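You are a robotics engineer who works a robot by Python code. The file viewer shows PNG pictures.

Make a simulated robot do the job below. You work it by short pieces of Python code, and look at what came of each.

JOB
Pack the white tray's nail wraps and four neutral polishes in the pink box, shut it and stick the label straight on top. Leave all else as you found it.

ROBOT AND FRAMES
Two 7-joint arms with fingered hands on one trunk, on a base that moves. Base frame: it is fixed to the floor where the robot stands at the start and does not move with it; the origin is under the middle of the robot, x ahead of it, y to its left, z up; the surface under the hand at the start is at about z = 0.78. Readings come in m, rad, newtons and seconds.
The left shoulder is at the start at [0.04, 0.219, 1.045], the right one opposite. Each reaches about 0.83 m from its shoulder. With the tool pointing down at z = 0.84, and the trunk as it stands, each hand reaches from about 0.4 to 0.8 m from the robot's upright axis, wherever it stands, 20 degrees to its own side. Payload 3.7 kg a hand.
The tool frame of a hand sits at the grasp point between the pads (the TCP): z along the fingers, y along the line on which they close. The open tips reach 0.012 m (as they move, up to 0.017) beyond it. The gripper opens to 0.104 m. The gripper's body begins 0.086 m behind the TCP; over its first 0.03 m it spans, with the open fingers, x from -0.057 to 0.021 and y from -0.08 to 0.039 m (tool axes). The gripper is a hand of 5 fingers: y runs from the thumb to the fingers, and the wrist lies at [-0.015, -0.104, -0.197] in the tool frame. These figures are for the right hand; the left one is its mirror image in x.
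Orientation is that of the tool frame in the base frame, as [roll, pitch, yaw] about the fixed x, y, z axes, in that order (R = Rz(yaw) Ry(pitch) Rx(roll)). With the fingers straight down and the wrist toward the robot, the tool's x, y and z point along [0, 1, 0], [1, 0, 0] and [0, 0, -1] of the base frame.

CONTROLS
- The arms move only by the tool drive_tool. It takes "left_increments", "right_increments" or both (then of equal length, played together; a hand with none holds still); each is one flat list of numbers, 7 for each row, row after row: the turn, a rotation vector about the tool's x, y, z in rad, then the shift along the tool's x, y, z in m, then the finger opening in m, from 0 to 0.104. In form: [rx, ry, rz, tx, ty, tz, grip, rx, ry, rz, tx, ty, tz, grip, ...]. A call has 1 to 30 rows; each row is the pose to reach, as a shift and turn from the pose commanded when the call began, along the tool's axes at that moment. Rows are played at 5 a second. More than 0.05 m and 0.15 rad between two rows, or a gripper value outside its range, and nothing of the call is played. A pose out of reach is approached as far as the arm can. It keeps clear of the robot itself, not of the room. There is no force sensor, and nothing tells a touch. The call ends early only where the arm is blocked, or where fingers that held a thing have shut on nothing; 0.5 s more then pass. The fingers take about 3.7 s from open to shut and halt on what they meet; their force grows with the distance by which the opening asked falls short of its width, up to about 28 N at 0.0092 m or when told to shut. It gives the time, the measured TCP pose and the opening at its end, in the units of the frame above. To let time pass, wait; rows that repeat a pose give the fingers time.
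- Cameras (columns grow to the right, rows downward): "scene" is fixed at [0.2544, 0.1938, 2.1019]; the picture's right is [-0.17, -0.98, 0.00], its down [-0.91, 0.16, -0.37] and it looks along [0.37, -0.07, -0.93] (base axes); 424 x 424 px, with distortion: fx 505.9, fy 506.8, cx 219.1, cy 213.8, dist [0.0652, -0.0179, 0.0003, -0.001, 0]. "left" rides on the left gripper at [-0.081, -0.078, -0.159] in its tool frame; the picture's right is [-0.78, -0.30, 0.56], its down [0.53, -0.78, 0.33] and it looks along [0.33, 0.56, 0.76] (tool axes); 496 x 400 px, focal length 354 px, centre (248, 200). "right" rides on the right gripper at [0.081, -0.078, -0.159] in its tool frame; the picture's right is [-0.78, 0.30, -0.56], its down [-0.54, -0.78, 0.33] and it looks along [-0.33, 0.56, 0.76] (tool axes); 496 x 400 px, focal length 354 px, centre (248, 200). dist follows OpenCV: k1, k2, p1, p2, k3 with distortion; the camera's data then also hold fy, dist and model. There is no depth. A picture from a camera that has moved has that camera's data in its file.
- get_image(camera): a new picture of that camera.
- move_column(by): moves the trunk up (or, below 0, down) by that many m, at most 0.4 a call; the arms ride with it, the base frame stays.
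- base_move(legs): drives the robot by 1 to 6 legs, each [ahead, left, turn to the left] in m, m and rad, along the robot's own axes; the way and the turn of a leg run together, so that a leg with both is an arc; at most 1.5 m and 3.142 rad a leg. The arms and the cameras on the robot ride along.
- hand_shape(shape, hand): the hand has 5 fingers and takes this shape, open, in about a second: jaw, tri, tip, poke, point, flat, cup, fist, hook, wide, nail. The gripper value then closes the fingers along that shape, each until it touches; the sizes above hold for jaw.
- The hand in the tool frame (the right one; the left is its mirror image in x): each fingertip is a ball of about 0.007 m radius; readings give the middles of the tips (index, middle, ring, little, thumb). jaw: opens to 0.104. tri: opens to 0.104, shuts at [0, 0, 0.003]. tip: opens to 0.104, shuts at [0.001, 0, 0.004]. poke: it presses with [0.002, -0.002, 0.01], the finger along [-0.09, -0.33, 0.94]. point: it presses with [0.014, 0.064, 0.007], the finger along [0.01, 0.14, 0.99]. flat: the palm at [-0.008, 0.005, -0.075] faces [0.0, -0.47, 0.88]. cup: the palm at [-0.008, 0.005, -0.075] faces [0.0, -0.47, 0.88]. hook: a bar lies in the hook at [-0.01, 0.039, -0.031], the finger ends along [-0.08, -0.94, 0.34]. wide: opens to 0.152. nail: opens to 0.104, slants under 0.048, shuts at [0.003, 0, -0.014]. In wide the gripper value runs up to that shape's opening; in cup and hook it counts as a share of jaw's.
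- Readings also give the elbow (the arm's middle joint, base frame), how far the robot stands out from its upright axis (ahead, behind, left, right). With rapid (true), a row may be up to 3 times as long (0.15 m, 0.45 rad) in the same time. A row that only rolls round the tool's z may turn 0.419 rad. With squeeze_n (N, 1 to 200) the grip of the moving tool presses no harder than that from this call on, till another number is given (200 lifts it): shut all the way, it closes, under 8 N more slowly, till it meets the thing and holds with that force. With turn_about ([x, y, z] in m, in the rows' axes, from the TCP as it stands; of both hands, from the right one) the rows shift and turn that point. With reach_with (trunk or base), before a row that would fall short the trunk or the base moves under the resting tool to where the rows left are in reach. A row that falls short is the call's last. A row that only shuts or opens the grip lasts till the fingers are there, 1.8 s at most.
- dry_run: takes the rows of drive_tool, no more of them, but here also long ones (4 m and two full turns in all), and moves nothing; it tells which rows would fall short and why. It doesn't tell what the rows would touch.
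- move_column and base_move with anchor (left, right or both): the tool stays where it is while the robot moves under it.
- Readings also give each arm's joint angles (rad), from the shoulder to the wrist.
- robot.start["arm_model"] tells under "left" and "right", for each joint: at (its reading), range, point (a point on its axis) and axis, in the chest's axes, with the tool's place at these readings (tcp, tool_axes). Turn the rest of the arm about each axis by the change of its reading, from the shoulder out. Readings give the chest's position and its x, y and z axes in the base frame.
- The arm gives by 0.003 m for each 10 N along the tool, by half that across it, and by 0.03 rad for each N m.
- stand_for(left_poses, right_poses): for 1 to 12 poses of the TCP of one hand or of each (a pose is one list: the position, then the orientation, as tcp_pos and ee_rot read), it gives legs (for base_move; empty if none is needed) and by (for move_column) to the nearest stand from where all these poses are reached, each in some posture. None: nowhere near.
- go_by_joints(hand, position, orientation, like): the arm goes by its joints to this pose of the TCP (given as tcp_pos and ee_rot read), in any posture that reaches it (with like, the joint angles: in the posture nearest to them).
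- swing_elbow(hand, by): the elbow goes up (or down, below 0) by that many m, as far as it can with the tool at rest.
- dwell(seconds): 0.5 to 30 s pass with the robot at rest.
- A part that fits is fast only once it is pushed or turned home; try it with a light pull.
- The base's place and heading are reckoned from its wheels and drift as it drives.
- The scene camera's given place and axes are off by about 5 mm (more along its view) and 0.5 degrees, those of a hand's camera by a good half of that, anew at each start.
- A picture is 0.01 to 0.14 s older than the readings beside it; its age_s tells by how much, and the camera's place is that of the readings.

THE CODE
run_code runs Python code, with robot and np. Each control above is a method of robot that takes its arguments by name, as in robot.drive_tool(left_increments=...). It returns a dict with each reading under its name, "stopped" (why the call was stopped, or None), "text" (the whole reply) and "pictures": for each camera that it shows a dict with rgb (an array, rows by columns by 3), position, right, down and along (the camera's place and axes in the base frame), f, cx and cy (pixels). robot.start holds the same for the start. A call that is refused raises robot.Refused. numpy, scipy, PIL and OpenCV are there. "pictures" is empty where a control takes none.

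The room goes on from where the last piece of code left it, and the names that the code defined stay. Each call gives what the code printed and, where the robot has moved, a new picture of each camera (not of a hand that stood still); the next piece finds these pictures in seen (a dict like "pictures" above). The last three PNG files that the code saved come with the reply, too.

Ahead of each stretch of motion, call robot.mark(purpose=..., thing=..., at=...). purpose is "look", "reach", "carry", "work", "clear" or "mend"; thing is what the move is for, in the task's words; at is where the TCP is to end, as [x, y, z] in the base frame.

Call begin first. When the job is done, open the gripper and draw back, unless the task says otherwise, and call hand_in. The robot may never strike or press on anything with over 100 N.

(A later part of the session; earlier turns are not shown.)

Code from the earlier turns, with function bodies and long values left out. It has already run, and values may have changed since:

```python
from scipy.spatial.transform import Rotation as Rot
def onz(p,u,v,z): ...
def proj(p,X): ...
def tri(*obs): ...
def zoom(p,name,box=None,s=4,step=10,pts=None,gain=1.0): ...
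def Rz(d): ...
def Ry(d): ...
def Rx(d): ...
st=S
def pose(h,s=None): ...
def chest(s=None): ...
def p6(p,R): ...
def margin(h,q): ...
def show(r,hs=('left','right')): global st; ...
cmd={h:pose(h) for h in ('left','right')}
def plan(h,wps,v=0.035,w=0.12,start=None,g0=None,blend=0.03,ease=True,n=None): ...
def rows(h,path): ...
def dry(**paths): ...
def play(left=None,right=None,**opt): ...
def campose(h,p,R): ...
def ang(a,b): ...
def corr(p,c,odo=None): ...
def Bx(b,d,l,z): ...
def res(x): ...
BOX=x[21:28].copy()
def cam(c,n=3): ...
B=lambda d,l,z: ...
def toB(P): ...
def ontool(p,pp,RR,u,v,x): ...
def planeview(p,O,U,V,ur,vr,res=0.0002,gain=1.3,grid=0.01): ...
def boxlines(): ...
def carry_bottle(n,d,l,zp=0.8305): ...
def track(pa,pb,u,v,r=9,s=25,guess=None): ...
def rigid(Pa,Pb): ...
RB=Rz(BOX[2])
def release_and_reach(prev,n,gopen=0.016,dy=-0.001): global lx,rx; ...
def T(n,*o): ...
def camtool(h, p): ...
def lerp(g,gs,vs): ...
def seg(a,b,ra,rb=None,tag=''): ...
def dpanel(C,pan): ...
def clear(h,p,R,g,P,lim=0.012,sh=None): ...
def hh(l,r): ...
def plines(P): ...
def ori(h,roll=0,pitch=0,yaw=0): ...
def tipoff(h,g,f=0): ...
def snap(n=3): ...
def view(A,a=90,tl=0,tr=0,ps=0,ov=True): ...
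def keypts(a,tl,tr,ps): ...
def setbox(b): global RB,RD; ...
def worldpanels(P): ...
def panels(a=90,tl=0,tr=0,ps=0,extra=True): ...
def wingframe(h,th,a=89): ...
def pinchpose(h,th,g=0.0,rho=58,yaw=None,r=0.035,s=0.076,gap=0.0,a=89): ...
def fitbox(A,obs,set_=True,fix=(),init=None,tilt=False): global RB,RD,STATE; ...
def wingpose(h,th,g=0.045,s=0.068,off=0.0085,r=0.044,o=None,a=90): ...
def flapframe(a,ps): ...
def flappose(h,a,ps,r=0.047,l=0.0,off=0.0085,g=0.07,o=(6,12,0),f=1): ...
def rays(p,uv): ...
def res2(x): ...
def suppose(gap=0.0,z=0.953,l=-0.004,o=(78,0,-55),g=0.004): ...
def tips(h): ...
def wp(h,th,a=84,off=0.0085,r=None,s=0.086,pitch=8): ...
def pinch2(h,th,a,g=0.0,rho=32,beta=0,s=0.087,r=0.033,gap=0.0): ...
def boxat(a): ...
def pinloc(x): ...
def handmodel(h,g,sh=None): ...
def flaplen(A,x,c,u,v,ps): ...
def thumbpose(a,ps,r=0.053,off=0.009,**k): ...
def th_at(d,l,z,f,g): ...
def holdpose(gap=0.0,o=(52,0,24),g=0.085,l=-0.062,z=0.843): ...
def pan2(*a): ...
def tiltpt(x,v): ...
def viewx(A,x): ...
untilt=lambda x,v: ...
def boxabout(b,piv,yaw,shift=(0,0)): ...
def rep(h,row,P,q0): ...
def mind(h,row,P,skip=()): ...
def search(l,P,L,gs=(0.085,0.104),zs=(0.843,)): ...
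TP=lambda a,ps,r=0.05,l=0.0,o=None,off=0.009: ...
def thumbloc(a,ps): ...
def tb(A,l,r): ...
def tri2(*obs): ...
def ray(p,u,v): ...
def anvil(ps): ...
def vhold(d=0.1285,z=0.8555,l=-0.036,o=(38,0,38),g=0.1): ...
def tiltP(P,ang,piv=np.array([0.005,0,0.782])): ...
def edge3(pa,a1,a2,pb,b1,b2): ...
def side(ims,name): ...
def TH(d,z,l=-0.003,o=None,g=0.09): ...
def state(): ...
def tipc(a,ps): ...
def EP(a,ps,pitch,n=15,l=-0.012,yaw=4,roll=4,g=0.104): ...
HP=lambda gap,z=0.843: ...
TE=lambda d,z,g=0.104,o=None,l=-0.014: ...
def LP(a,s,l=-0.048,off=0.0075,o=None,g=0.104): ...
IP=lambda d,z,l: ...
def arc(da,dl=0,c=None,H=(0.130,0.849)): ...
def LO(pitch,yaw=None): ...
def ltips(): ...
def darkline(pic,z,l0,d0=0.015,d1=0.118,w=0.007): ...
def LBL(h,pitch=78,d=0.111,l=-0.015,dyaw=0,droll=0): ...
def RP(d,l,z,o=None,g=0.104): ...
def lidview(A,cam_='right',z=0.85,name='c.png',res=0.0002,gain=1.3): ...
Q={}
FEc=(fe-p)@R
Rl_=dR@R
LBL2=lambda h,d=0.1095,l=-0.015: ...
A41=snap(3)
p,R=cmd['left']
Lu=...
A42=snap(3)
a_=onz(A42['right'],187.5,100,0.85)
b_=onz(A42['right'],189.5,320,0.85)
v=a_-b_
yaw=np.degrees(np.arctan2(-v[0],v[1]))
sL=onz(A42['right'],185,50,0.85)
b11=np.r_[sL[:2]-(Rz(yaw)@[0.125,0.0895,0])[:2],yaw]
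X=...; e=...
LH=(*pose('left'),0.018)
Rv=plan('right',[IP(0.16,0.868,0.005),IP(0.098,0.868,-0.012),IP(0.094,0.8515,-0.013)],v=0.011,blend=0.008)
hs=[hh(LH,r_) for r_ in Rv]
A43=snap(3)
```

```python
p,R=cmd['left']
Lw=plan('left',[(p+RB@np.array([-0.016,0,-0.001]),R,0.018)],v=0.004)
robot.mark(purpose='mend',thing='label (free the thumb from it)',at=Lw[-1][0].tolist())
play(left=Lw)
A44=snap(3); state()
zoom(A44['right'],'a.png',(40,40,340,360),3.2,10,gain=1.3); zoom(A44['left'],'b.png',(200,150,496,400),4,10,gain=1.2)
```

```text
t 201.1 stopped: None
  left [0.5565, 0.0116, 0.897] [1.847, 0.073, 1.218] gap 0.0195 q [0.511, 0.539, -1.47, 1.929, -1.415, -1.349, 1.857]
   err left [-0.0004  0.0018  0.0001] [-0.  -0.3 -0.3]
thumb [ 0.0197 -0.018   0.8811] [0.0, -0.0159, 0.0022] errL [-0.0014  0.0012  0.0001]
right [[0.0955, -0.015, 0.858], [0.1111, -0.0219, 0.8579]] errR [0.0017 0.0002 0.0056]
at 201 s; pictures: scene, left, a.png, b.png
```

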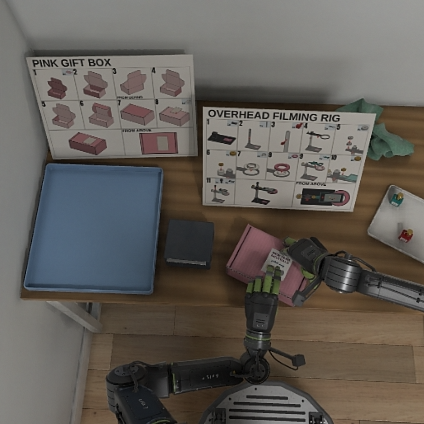

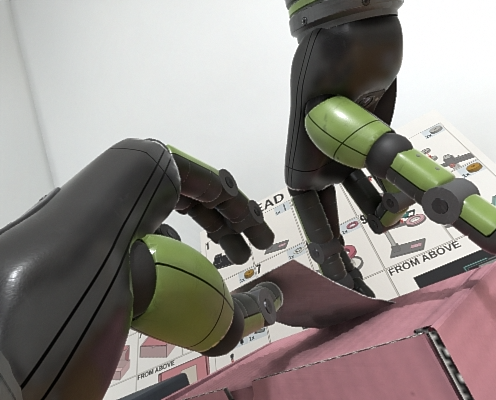

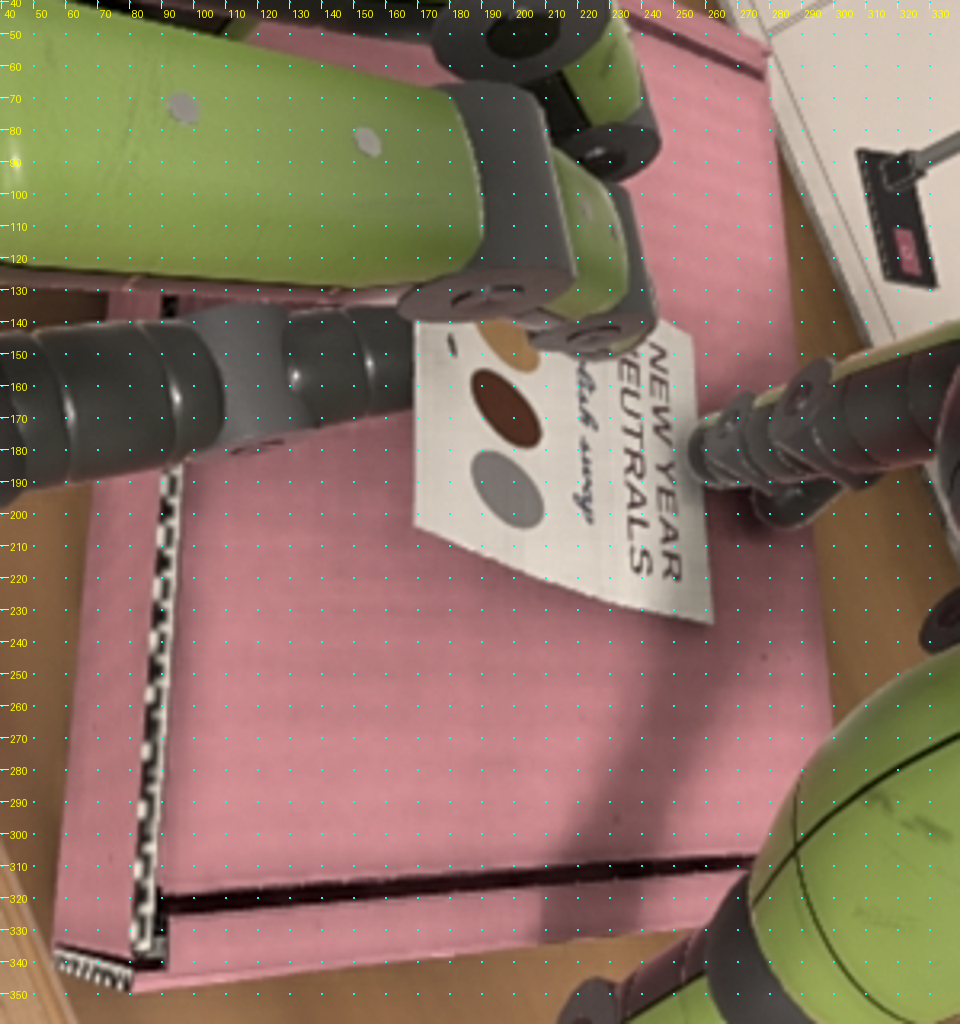

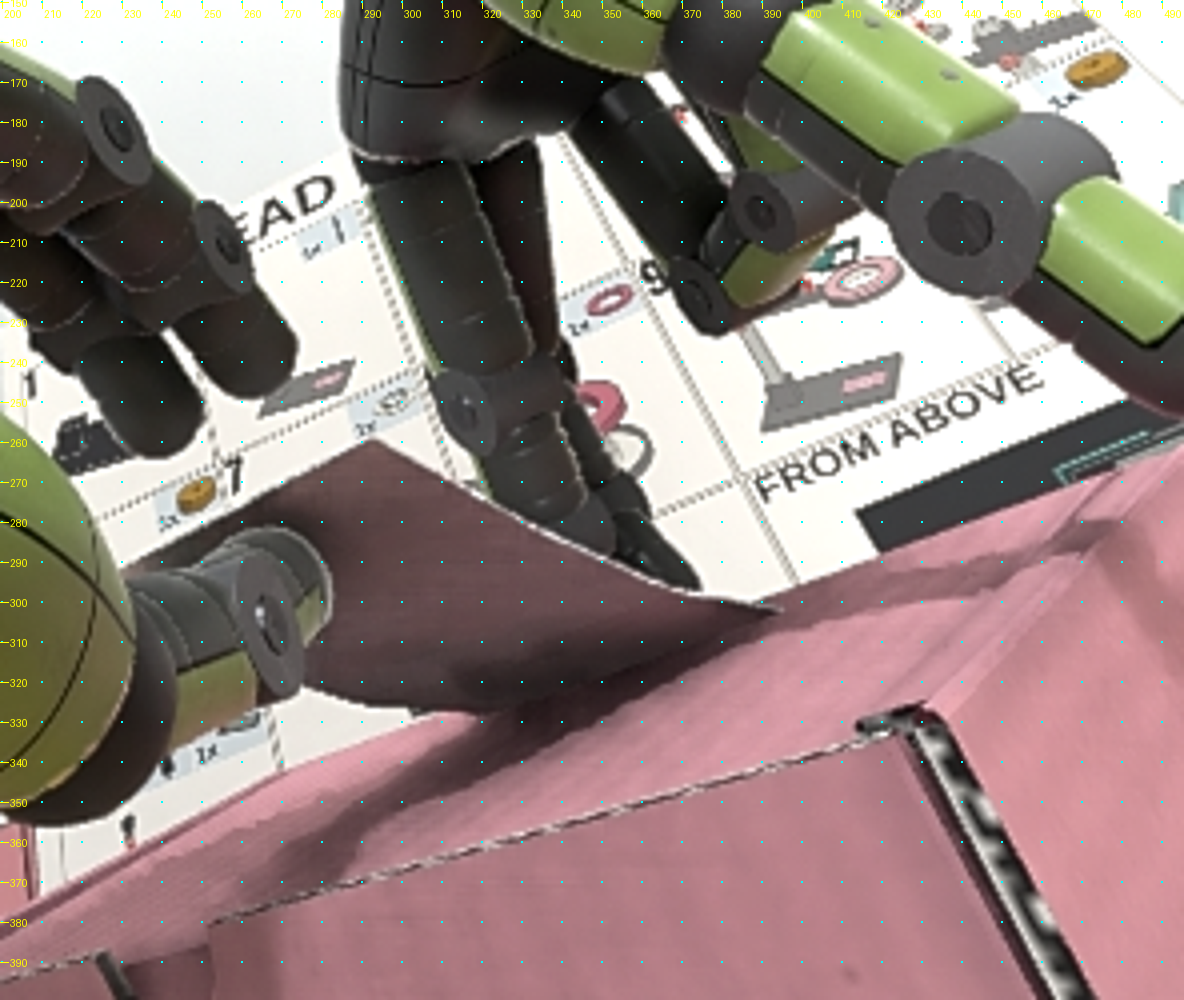

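```python
for n,l,r in [('FR',(293,259),(169,203)),('BR',(395,302),(262.5,234.3))]:
    X,e=tri((A44['left'],*l),(A44['right'],*r)); Q[n]=X; print(n,toB(X),e)
X,e=tri((A43['left'],293,258.5),(A43['right'],209,207)); print('A43 FR',toB(X),e)
p,R=pose('left'); print('FR tool',(Q['FR']-p)@R,st['left_fingertips'][4])
th=p+R@np.array(st['left_fingertips'][4]); print(proj(A44['right'],th),proj(A44['left'],th))
o,d=ray(A44['right'],181,147); print('spot ray',[toB(o+d*(z-o[2])/d[2]).round(4).tolist() for z in (0.884,0.886,0.888)])
B44=snap(6)
zoom(B44['right'],'a.png',(130,115,230,210),11,10,gain=1.5); zoom(B44['left'],'b.png',(215,245,315,340),11,10,gain=2.2); zoom(A41['left'],'c.png',(215,225,315,320),11,10,gain=2.2)
print(st['text'][:1500])
```

```text
FR [ 0.0173 -0.0463  0.8913] [0.001, 0.001]
BR [ 0.097  -0.0464  0.8494] [0.0007, 0.0007]
A43 FR [ 0.036  -0.0445  0.8889] [0.0001, 0.0001]
FR tool [-0.0271 -0.0109 -0.0101] [0.0, -0.0159, 0.0022]
[[166.0202 150.6932]] [[263.6146 297.4471]]
spot ray [[0.0257, -0.016, 0.884], [0.0248, -0.0171, 0.886], [0.0238, -0.0181, 0.888]]
clock: 201.1
left_tcp_pos: [0.5565, 0.0116, 0.897]
left_ee_rot: [1.847, 0.073, 1.218]
left_finger_gap: 0.0195
left_shape: tri
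left_fingertips: [[-0.0089, 0.0162, 0.0042], [0.0087, 0.0156, 0.0042], [0.0259, -0.0066, -0.0558], [0.036, -0.0072, -0.0628], [0.0, -0.0159, 0.0022]]
left_joint angles: [0.511, 0.539, -1.47, 1.929, -1.415, -1.349, 1.857]
left_elbow: [0.3558, 0.3854, 0.9001]
right_tcp_pos: [0.5686, -0.0629, 0.8647]
right_ee_rot: [-3.083, 0.058, 2.016]
right_finger_gap: 0.1029
right_shape: tri
right_fingertips: [[0.0079, 0.0569, 0.0029], [-0.0091, 0.0582, 0.0039], [-0.0246, -0.0067, -0.0546], [-0.0364, -0.0081, -0.0625], [0.0001, -0.0596, 0.0013]]
right_joint angles: [1.323, 0.543, -1.515, 1.85, 0.92, -1.133, 0.731]
right_elbow: [0.3303, -0.3554, 1.075]
left joints allow a turn about the tool's z of: [3.491, -2.094]
trunk travel left (down, up): [-0.382, 0.089]
robot x, y, heading: [0.1, 0.0642, -0.208]
stands out: [0.555, 0.356, 0.427, 0.427]
chest position: [0.1021, 0.0669, 1.1451]
chest axes: [[0.9781, -0.2082, -0.0012], [0.2082, 0.9781, 0.0001], [0.0012, -0.0004, 1.0]]
at 201 s; pictures: a.png, b.png, c.png
```

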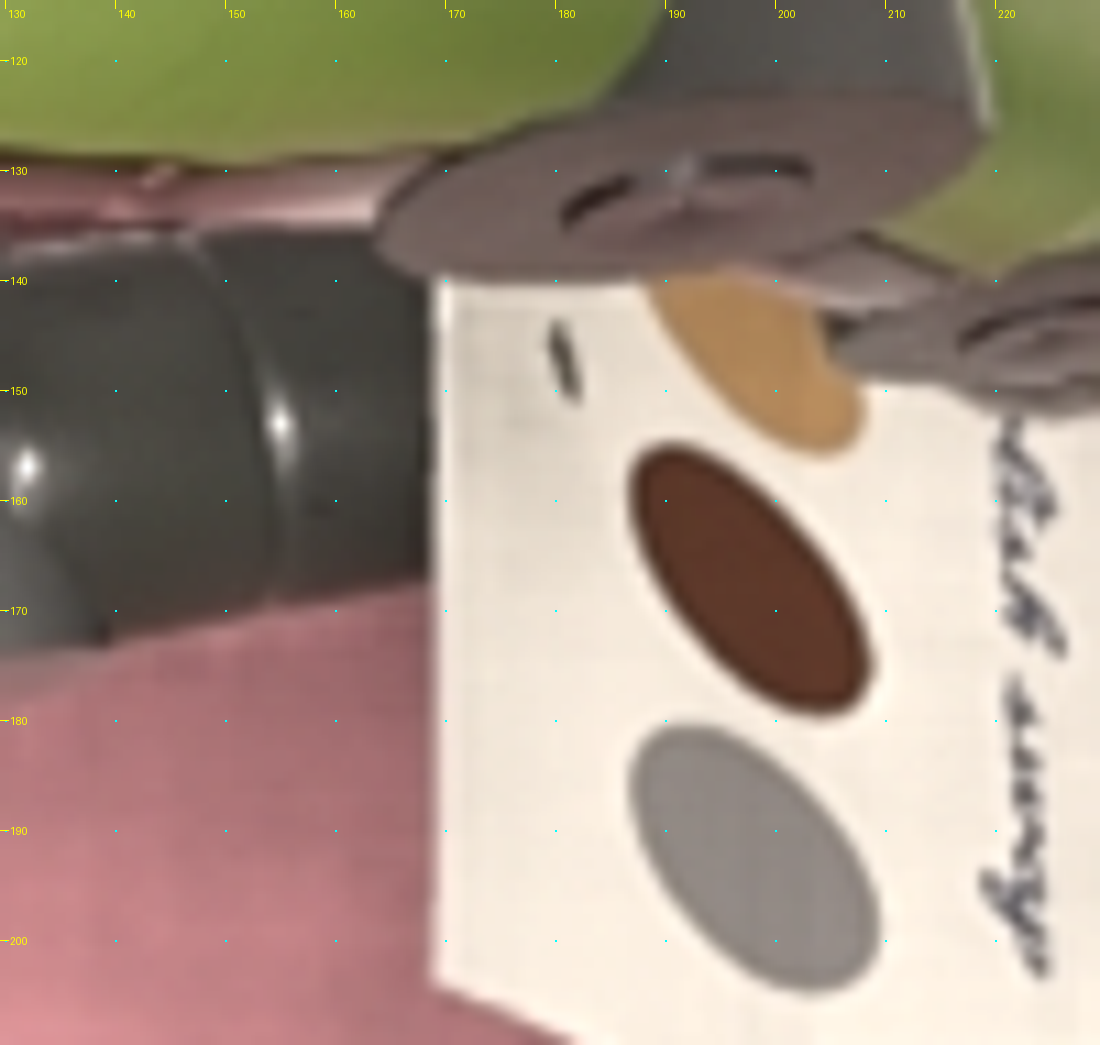

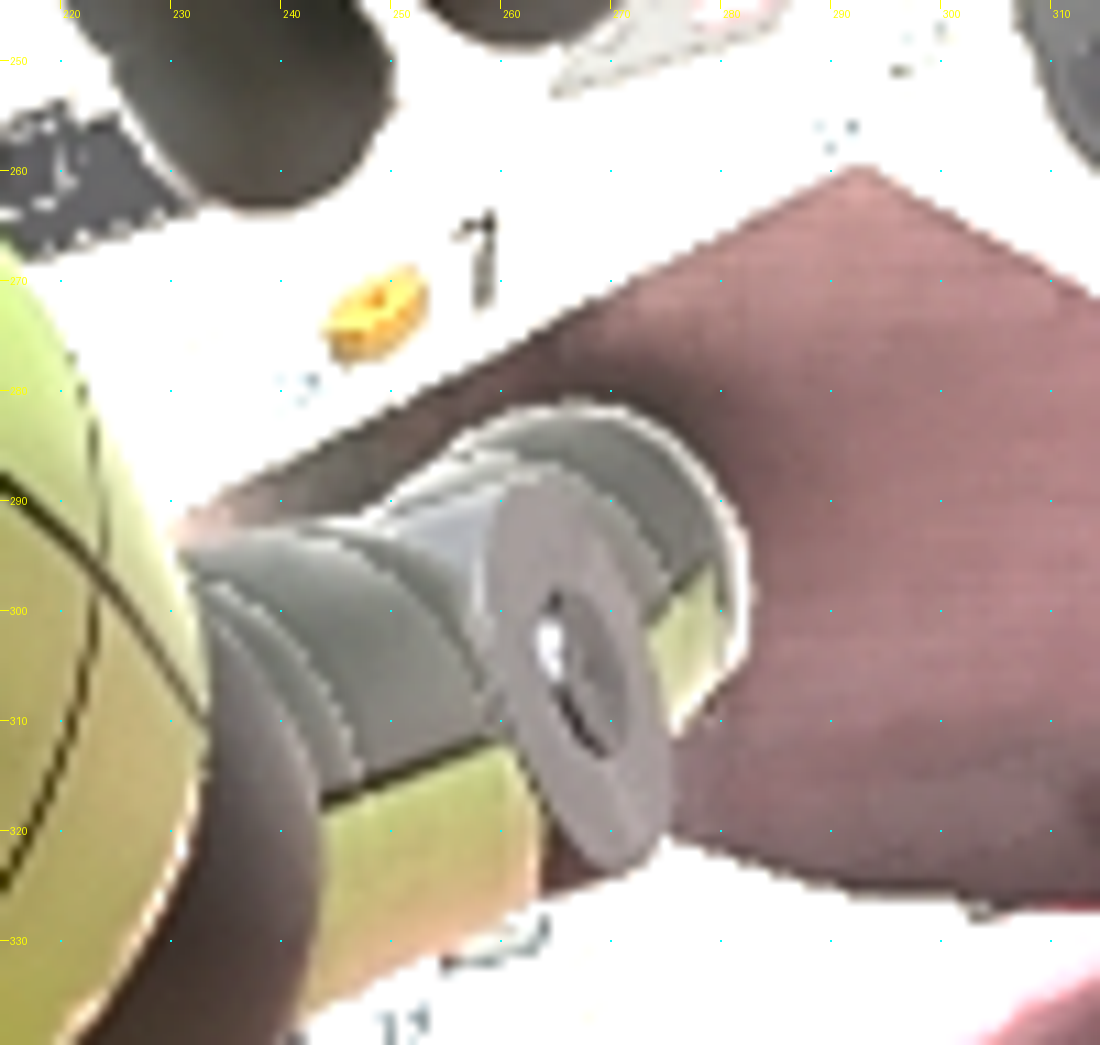

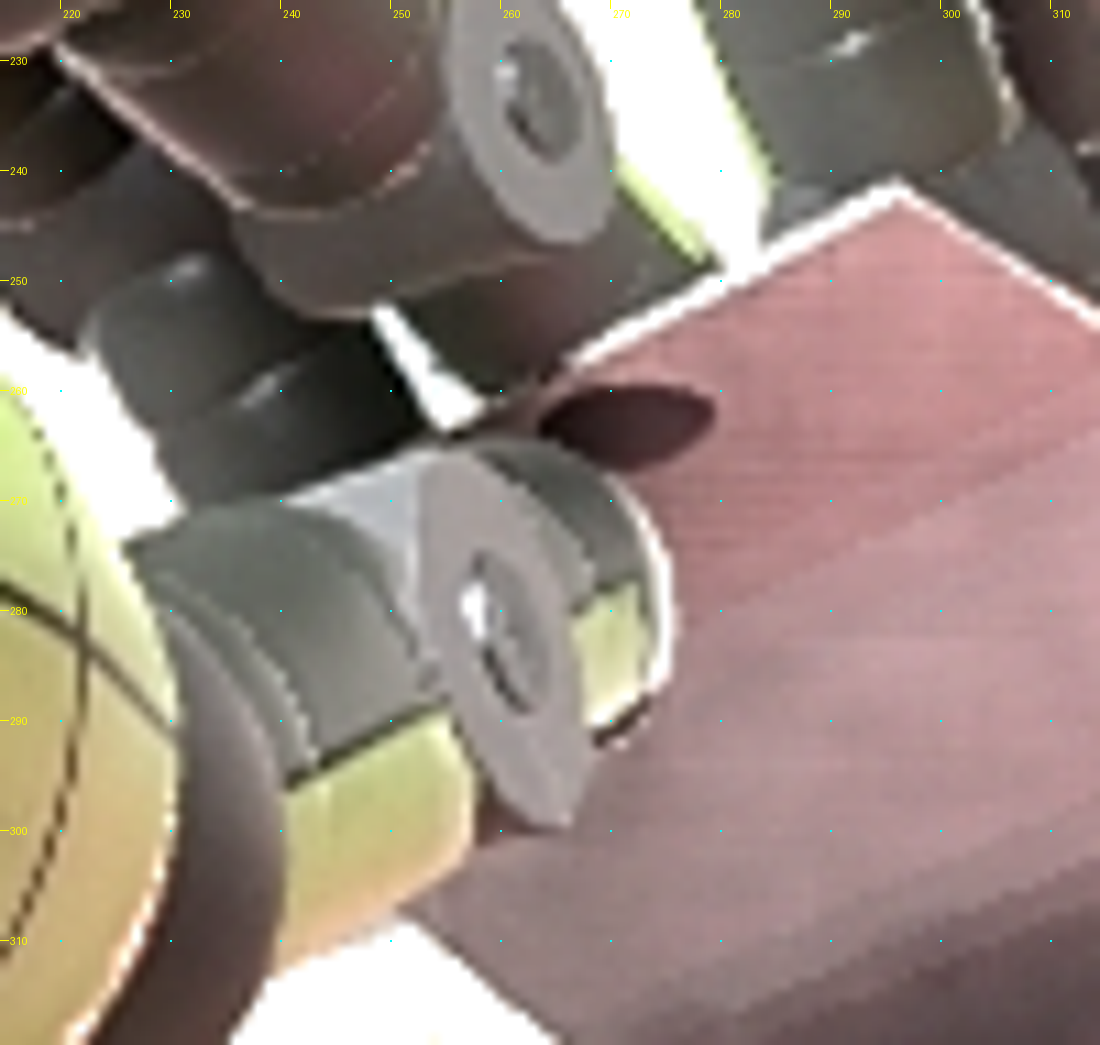

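```python
OP2=(18,-4,58)
Rx_=plan('right',[IP(0.096,0.872,-0.014),RP(0.112,-0.04,0.89,o=OP2)],v=0.011,w=0.09,blend=0.008)
p,R=cmd['left']
print(rep('right',RP(0.10,-0.03,0.858,o=OP2),pan2(0,90,90,90),np.array(st['right_joint angles'])))
print([hh((p,R,0.018),r_)[0] for r_ in Rx_])
robot.mark(purpose='mend',thing='label (set it back to the middle of the lid)',at=(p+RB@np.array([0.0105,0,0])).tolist())
Lx=plan('left',[(p,R,0.018)],n=2,ease=False)+plan('left',[(p,R,0.0)],n=max(4,len(Rx_)-2),ease=False)
play(left=Lx+[Lx[-1]],right=Rx_)
A45=snap(3); state()
zoom(A45['right'],'a.png',(40,20,340,340),3.2,10,gain=1.3); zoom(A45['left'],'b.png',(200,150,496,400),4,10,gain=1.2)
```

```text
r e0.0000 m(0.76, 3) q[ 1.2   0.68 -1.38  1.75  1.27 -0.92  0.56] | lid/f1t:-5.6 lid/f0t:0 back/f1t:4.8 back/f1m:7.7 lid/f1m:9
[28, 33, 40, 49, 57, 64, 68, 70]
t 204.2 stopped: None
  left [0.5566, 0.0098, 0.8956] [1.847, 0.072, 1.22] gap 0.0065 q [0.51, 0.538, -1.471, 1.923, -1.417, -1.351, 1.861]
  right [0.5651, -0.0919, 0.8957] [-3.075, -0.311, 1.947] gap 0.1029 q [1.278, 0.721, -1.372, 1.773, 1.353, -0.967, 0.534]
   err left [-0.0003 -0.     -0.0013] [ 0.  -0.3 -0.2]
   err right [0.0011 0.001  0.0017] [-0.1 -0.2  0.2]
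thumb [ 0.0222 -0.0187  0.8941] [-0.0008, -0.0017, -0.0003] errL [-0.0003 -0.0002 -0.0013]
right [[0.1119, -0.0408, 0.8918], [0.1252, -0.0487, 0.8852]] errR [0.0003 0.0014 0.0017]
at 204 s; pictures: scene, right, left, a.png, b.png
```

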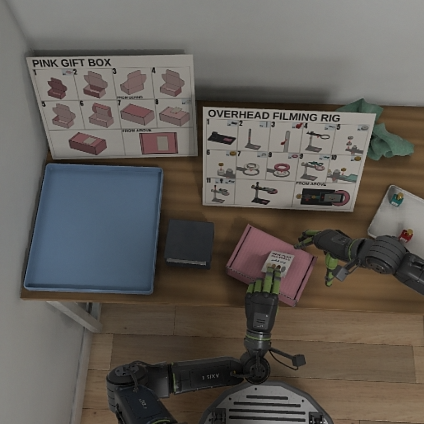

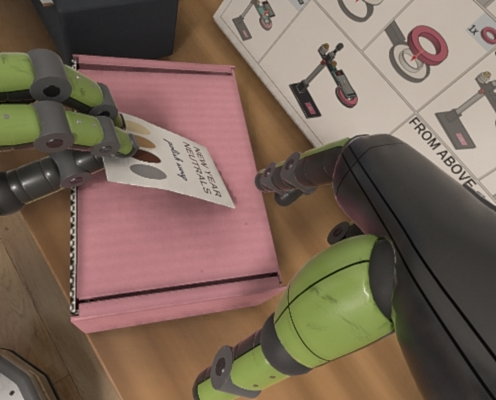

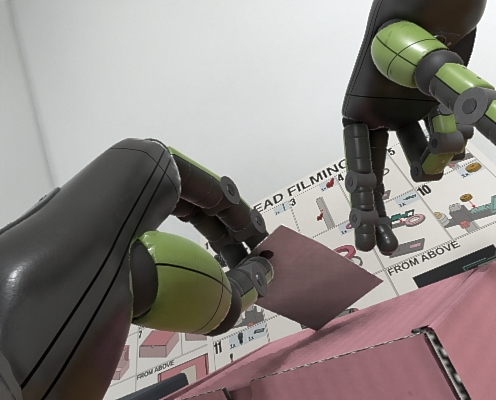

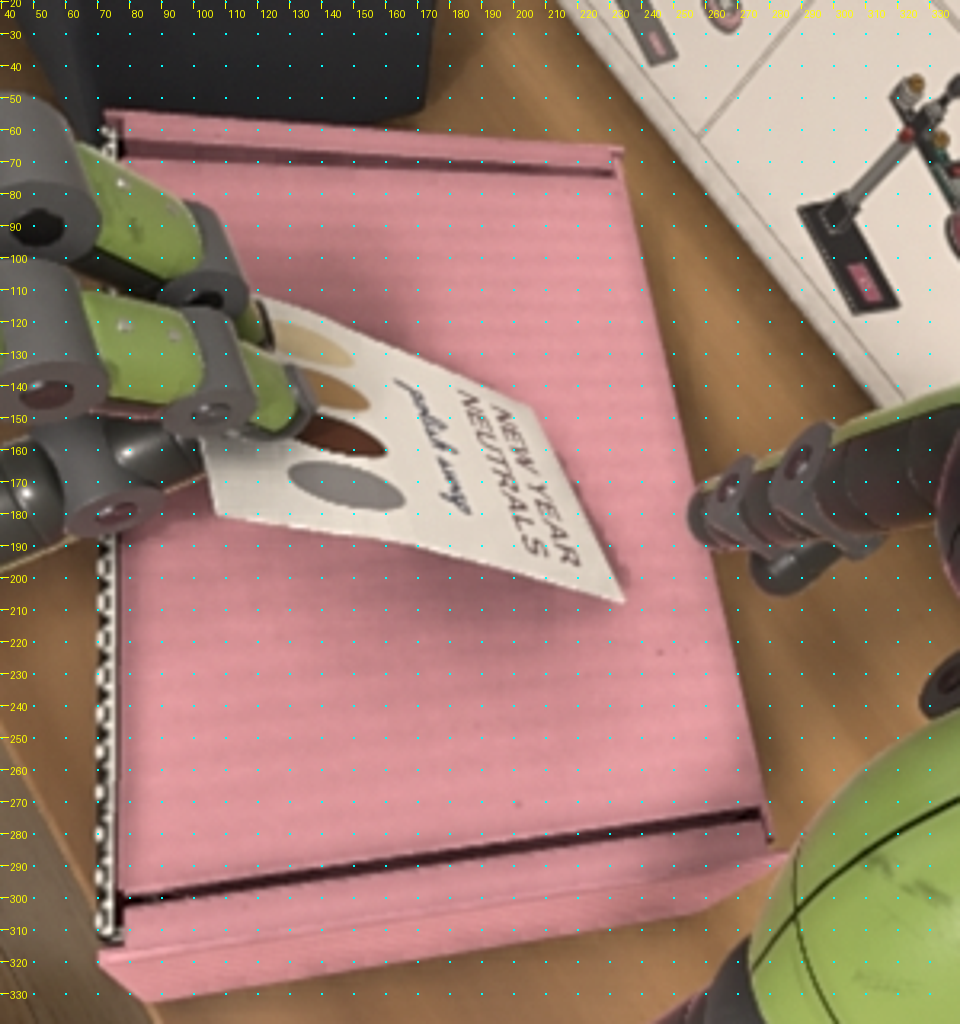

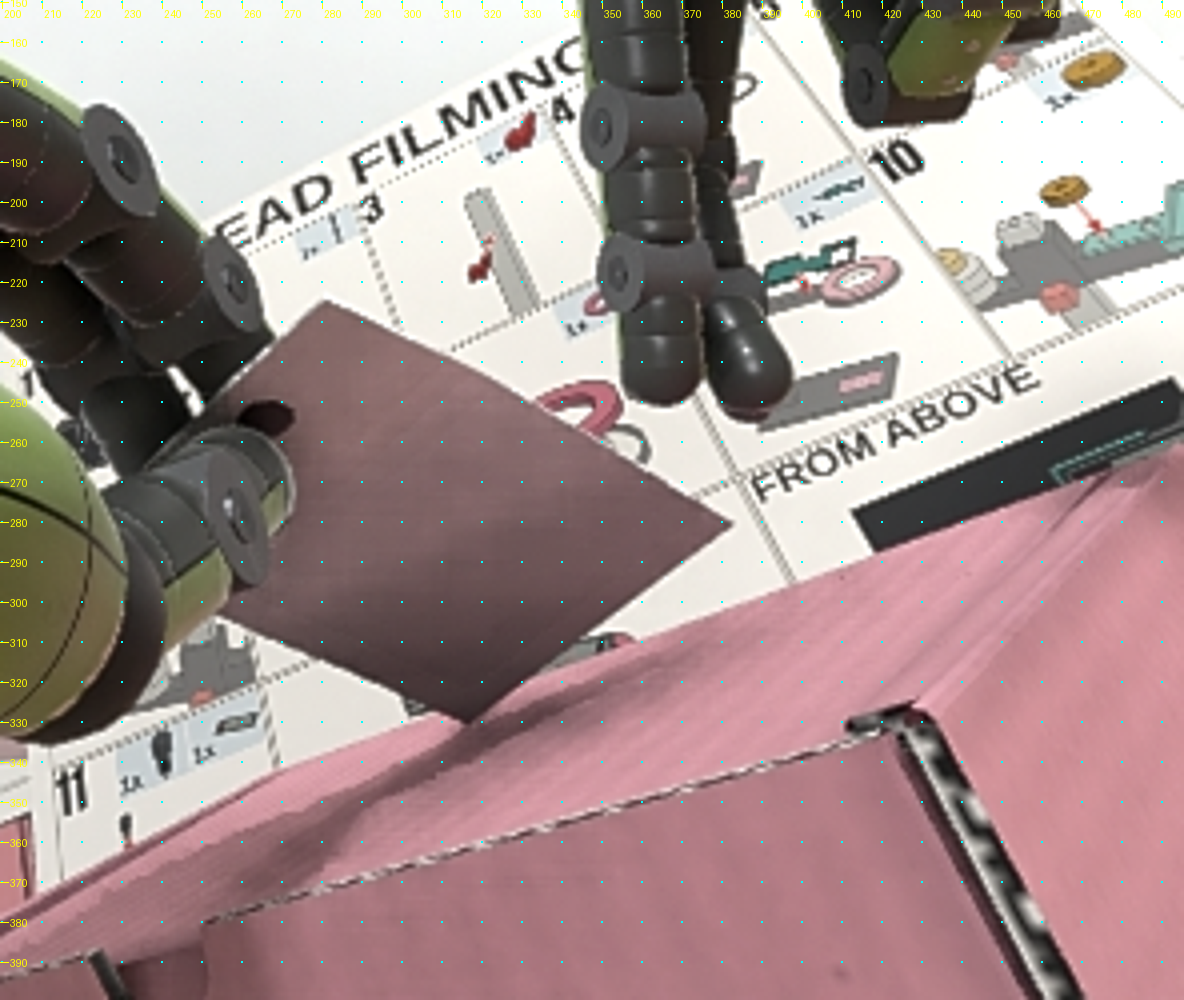

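```python
A45=snap(3); print(st['left_fingertips'],st['left_finger_gap'],st['clock'])
for n,l,r in [('FR',(281,224),(107,180)),('BR',(383.5,280.3),(235,208)),('BL',(316.5,331),(206,146.7))]:
    X,e=tri((A45['left'],*l),(A45['right'],*r)); Q[n]=X; print(n,toB(X),e)
E=toB(np.array([onz(A45['right'],u,v_,0.8495) for u,v_ in [(234,75),(278,270),(231.5,73.5),(277,273.5),(77.5,66),(77,301)]])); print(E, [np.degrees(np.arctan2(-(E[i,0]-E[i+1,0]),E[i,1]-E[i+1,1])) for i in (0,2,4)])
print(darkline(A45['right'],0.8495,-0.089))
zoom(A45['left'],'a.png',(200,190,400,345),6,10,gain=1.5)
```

```text
[[-0.0086, 0.0091, 0.0026], [0.0085, 0.0079, 0.0039], [0.0251, -0.0043, -0.0662], [0.0375, -0.0046, -0.0697], [-0.0008, -0.0017, -0.0003]] 0.0065 204.2
FR [ 0.0213 -0.0456  0.9103] [0.0005, 0.0005]
BR [ 0.0987 -0.0452  0.8635] [0.0004, 0.0004]
BL [0.0902 0.0136 0.8493] [0.0006, 0.0006]
[[ 0.1266  0.0891  0.8495]
 [ 0.1249 -0.0875  0.8495]
 [ 0.1246  0.0907  0.8495]
 [ 0.1236 -0.0897  0.8495]
 [ 0.0007  0.0893  0.8495]
 [-0.0006 -0.0892  0.8495]] [np.float64(-0.5303244884596651), np.float64(-0.29864796096209734), np.float64(-0.4414625200188466)]
(np.float64(-0.22), np.float64(-0.0897))
at 204 s; pictures: a.png
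```

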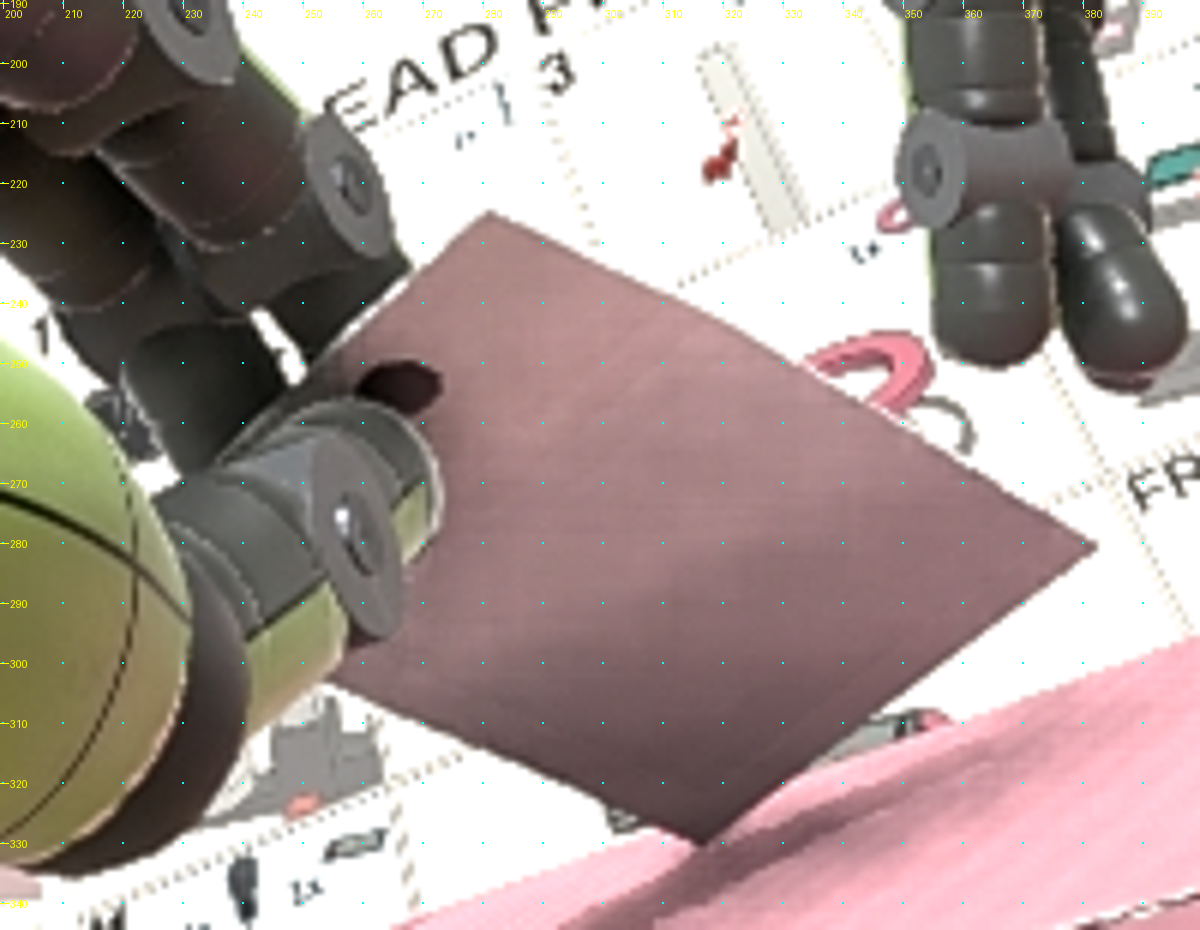

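```python
c=B(0.0625,0.0003,0); yaw=BOX[2]-0.38; b12=np.r_[c[:2]-(Rz(yaw)@[0.0635,0,0])[:2],yaw]; setbox(b12)
def relevel(frac=1.0):
    global FEc,Rl_
    vv=(Q['BL']-Q['BR']); vv/=np.linalg.norm(vv); ax=np.cross(vv,RB[:,1]); dR=Rot.from_rotvec(frac*ax/np.linalg.norm(ax)*np.arcsin(np.linalg.norm(ax))).as_matrix()
    fe=(Q['BL']+Q['BR'])/2; p,R=cmd['left']; FEc=(fe-p)@R; Rl_=dR@R
relevel(0.85)
p,R=cmd['left']
Ly=plan('left',[(p+[0,0,0.006],R,0.0),LBL2(0.011)],v=0.005,w=0.06,blend=0.004)
print(clear('left',*Ly[-1],pan2(0,90,90,90),0.02),hh(Ly[-1],(*pose('right'),0.104)))
play(left=Ly)
A46=snap(3); print(st['left_fingertips'],st['left_finger_gap'])
zoom(A46['right'],'a.png',(60,40,300,330),3.6,10,gain=1.3); zoom(A46['left'],'b.png',(220,190,420,345),6,10,gain=1.2)
```

```text
front/thm:19.3 (57, 'f0t', 'f0t')
t 205.9 stopped: None
  left [0.5694, 0.0039, 0.8997] [1.799, -0.116, 1.099] gap 0.0065 q [0.597, 0.618, -1.513, 1.895, -1.48, -1.196, 1.874]
   err left [ 0.0004  0.001  -0.0011] [-0.3 -0.2 -0.1]
[[-0.0086, 0.0091, 0.0026], [0.0085, 0.0079, 0.0039], [0.0251, -0.0043, -0.0662], [0.0375, -0.0046, -0.0697], [-0.0008, -0.0017, -0.0003]] 0.0065
at 206 s; pictures: scene, left, a.png, b.png
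```

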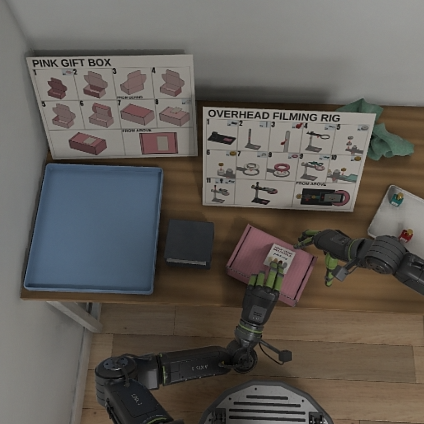

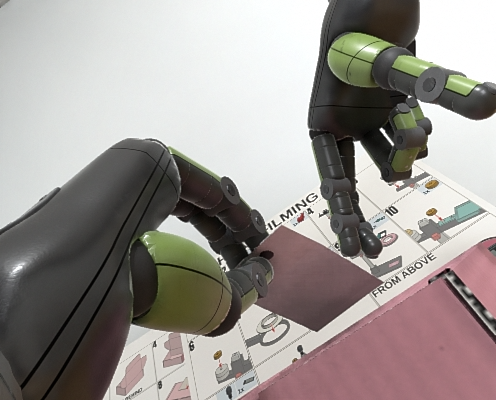

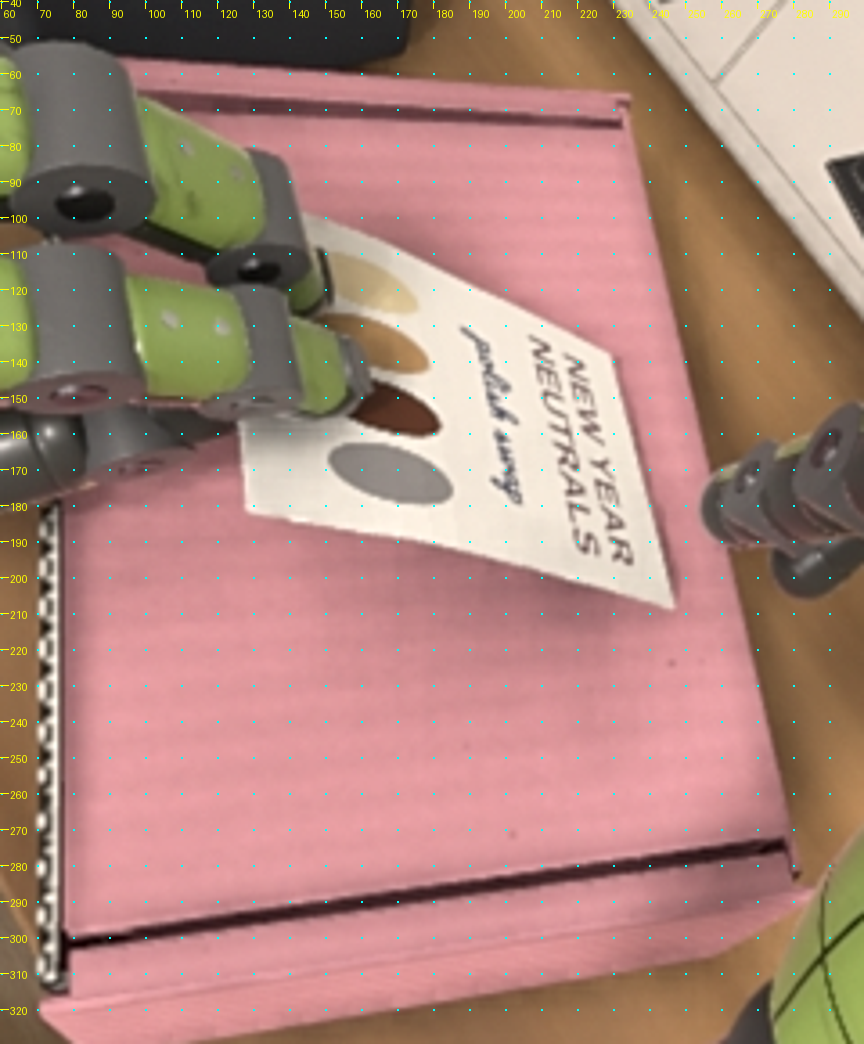

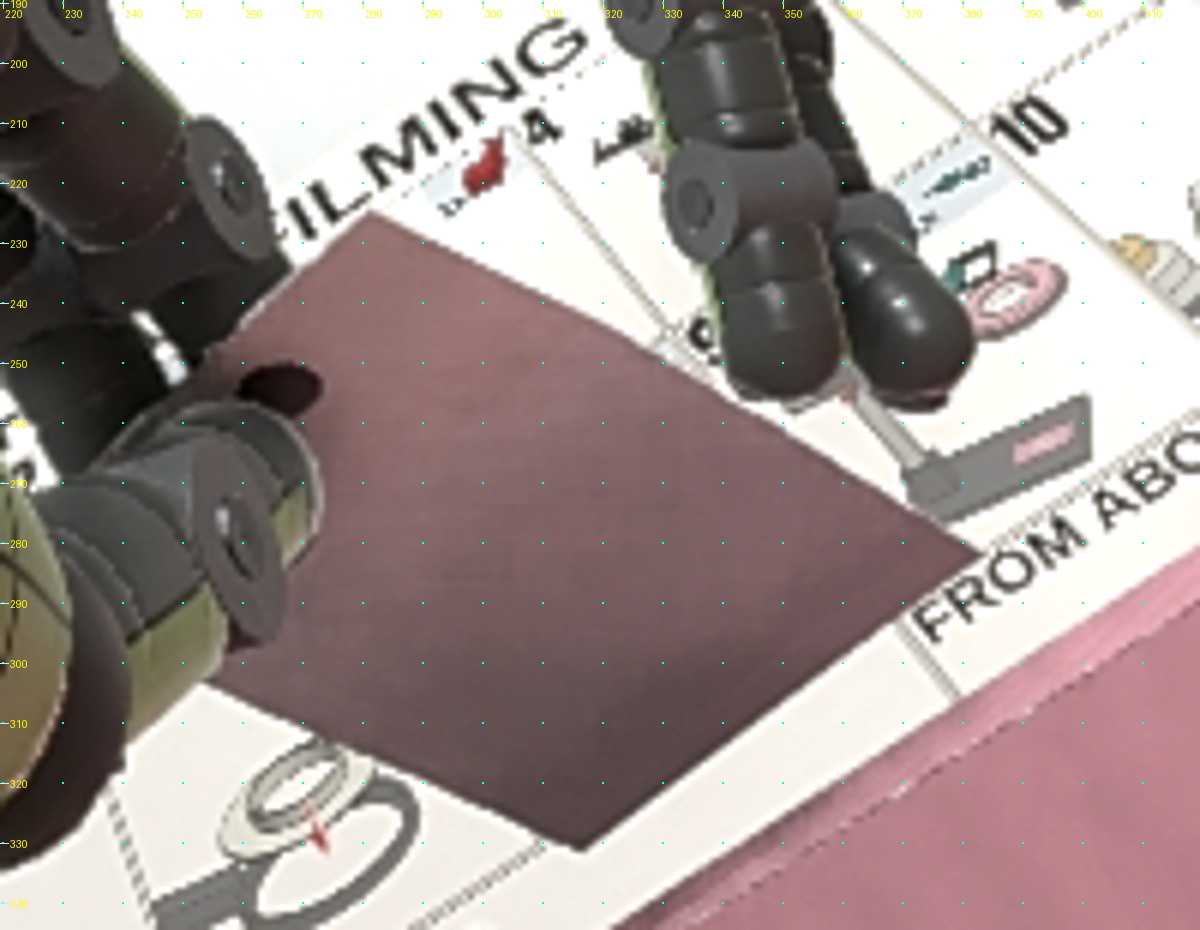

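```python
for n,l,r in [('FR',(281,224),(128,181.7)),('BR',(383.5,281.7),(247.3,208.7)),('BL',(316.3,331.7),(230,138))]:
    X,e=tri((A46['left'],*l),(A46['right'],*r)); Q[n]=X; print(n,toB(X),e)
E=toB(np.array([onz(A46['right'],u,v_,0.8495) for u,v_ in [(232.3,74),(278,274.3),(77.5,301.5)]])); print(E)
relevel(1.0)
T0=LBL2(0.001)
wv=Q['FR']-Q['BR']; anc=(Q['BL']+Q['BR'])/2+wv/np.linalg.norm(wv)*0.0815; AN=(anc-cmd['left'][0])@cmd['left'][1]; print('anchor tool',AN,toB(T0[0]+T0[1]@AN))
def LA(d,z,dp,g=0.0,an=None):
    R=Rot.from_rotvec(RB[:,1]*np.radians(dp)).as_matrix()@Rl_; return B(d,toB(T0[0]+T0[1]@AN)[1],z)-R@(AN if an is None else an),R,g
for row in [T0,LA(0.0355,0.882,7),LA(0.035,0.874,15)]:
    print(rep('left',row,pan2(0,90,90,90),np.array(st['left_joint angles'])),hh(row,RP(0.085,-0.02,0.862,o=OP2)))
```

```text
FR [ 0.0321 -0.046   0.9078] [0.0004, 0.0004]
BR [ 0.1096 -0.0451  0.8604] [0.0005, 0.0005]
BL [0.1083 0.0158 0.8581] [0.0003, 0.0003]
[[ 0.1255  0.0904  0.8495]
 [ 0.1257 -0.0901  0.8495]
 [ 0.0011 -0.0901  0.8495]]
anchor tool [0.0005 0.0012 0.0015] [ 0.04   -0.016   0.8932]
l e0.0000 m(0.66, 3) q[ 0.61  0.62 -1.53  1.86 -1.5  -1.17  1.89] |  (31, 'f0t', 'f0m')
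l e0.0000 m(0.58, 3) q[ 0.61  0.65 -1.53  1.93 -1.36 -1.12  1.78] | front/thm:5.4 front/tht:7.8 flap/thm:9.2 lid/thm:9.2 lid/tht:9.8 (34, 'f0t', 'f0m')
l e0.0000 m(0.5, 3) q[ 0.65  0.67 -1.53  2.01 -1.15 -1.09  1.64] | front/thm:2 front/tht:3 lid/thm:5.4 lid/tht:5.4 flap/thm:5.6 flap/tht:5.7 (32, 'f0t', 'f0t')
at 206 s; pictures: none, as the robot has not moved
```

```python
Lz=plan('left',[T0,LA(0.0358,0.883,7),LA(0.035,0.875,16)],v=0.004,w=0.05,blend=0.003)
Rz_=plan('right',[RP(0.09,-0.012,0.88,o=OP2)],n=len(Lz))
robot.mark(purpose='carry',thing='label',at=Lz[-1][0].tolist())
play(left=Lz,right=Rz_)
A47=snap(3); state()
zoom(A47['right'],'a.png',(90,60,350,330),3.8,10,gain=1.3); zoom(A47['left'],'b.png',(220,170,440,345),5.4,10,gain=1.2); lidview(A47)
```

```text
t 208.3 stopped: None
  left [0.5634, 0.0082, 0.8738] [2.078, -0.188, 1.029] gap 0.0065 q [0.637, 0.684, -1.51, 2.044, -1.122, -1.077, 1.613]
  right [0.5618, -0.0549, 0.887] [-3.074, -0.311, 1.94] gap 0.1029 q [1.264, 0.641, -1.389, 1.791, 1.253, -0.974, 0.66]
   err left [-0.0016  0.0028 -0.0007] [-0.3  0.1 -0.1]
   err right [-0.0003  0.0013  0.003 ] [-0.1 -0.2  0.2]
thumb [ 0.0292 -0.016   0.8723] [-0.0008, -0.0017, -0.0003] errL [-0.003   0.0013 -0.0007]
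right [[0.0886, -0.0134, 0.883], [0.1019, -0.0213, 0.8764]] errR [-0.001   0.0008  0.003 ]
at 208 s; pictures: scene, right, left, a.png, b.png, c.png
```

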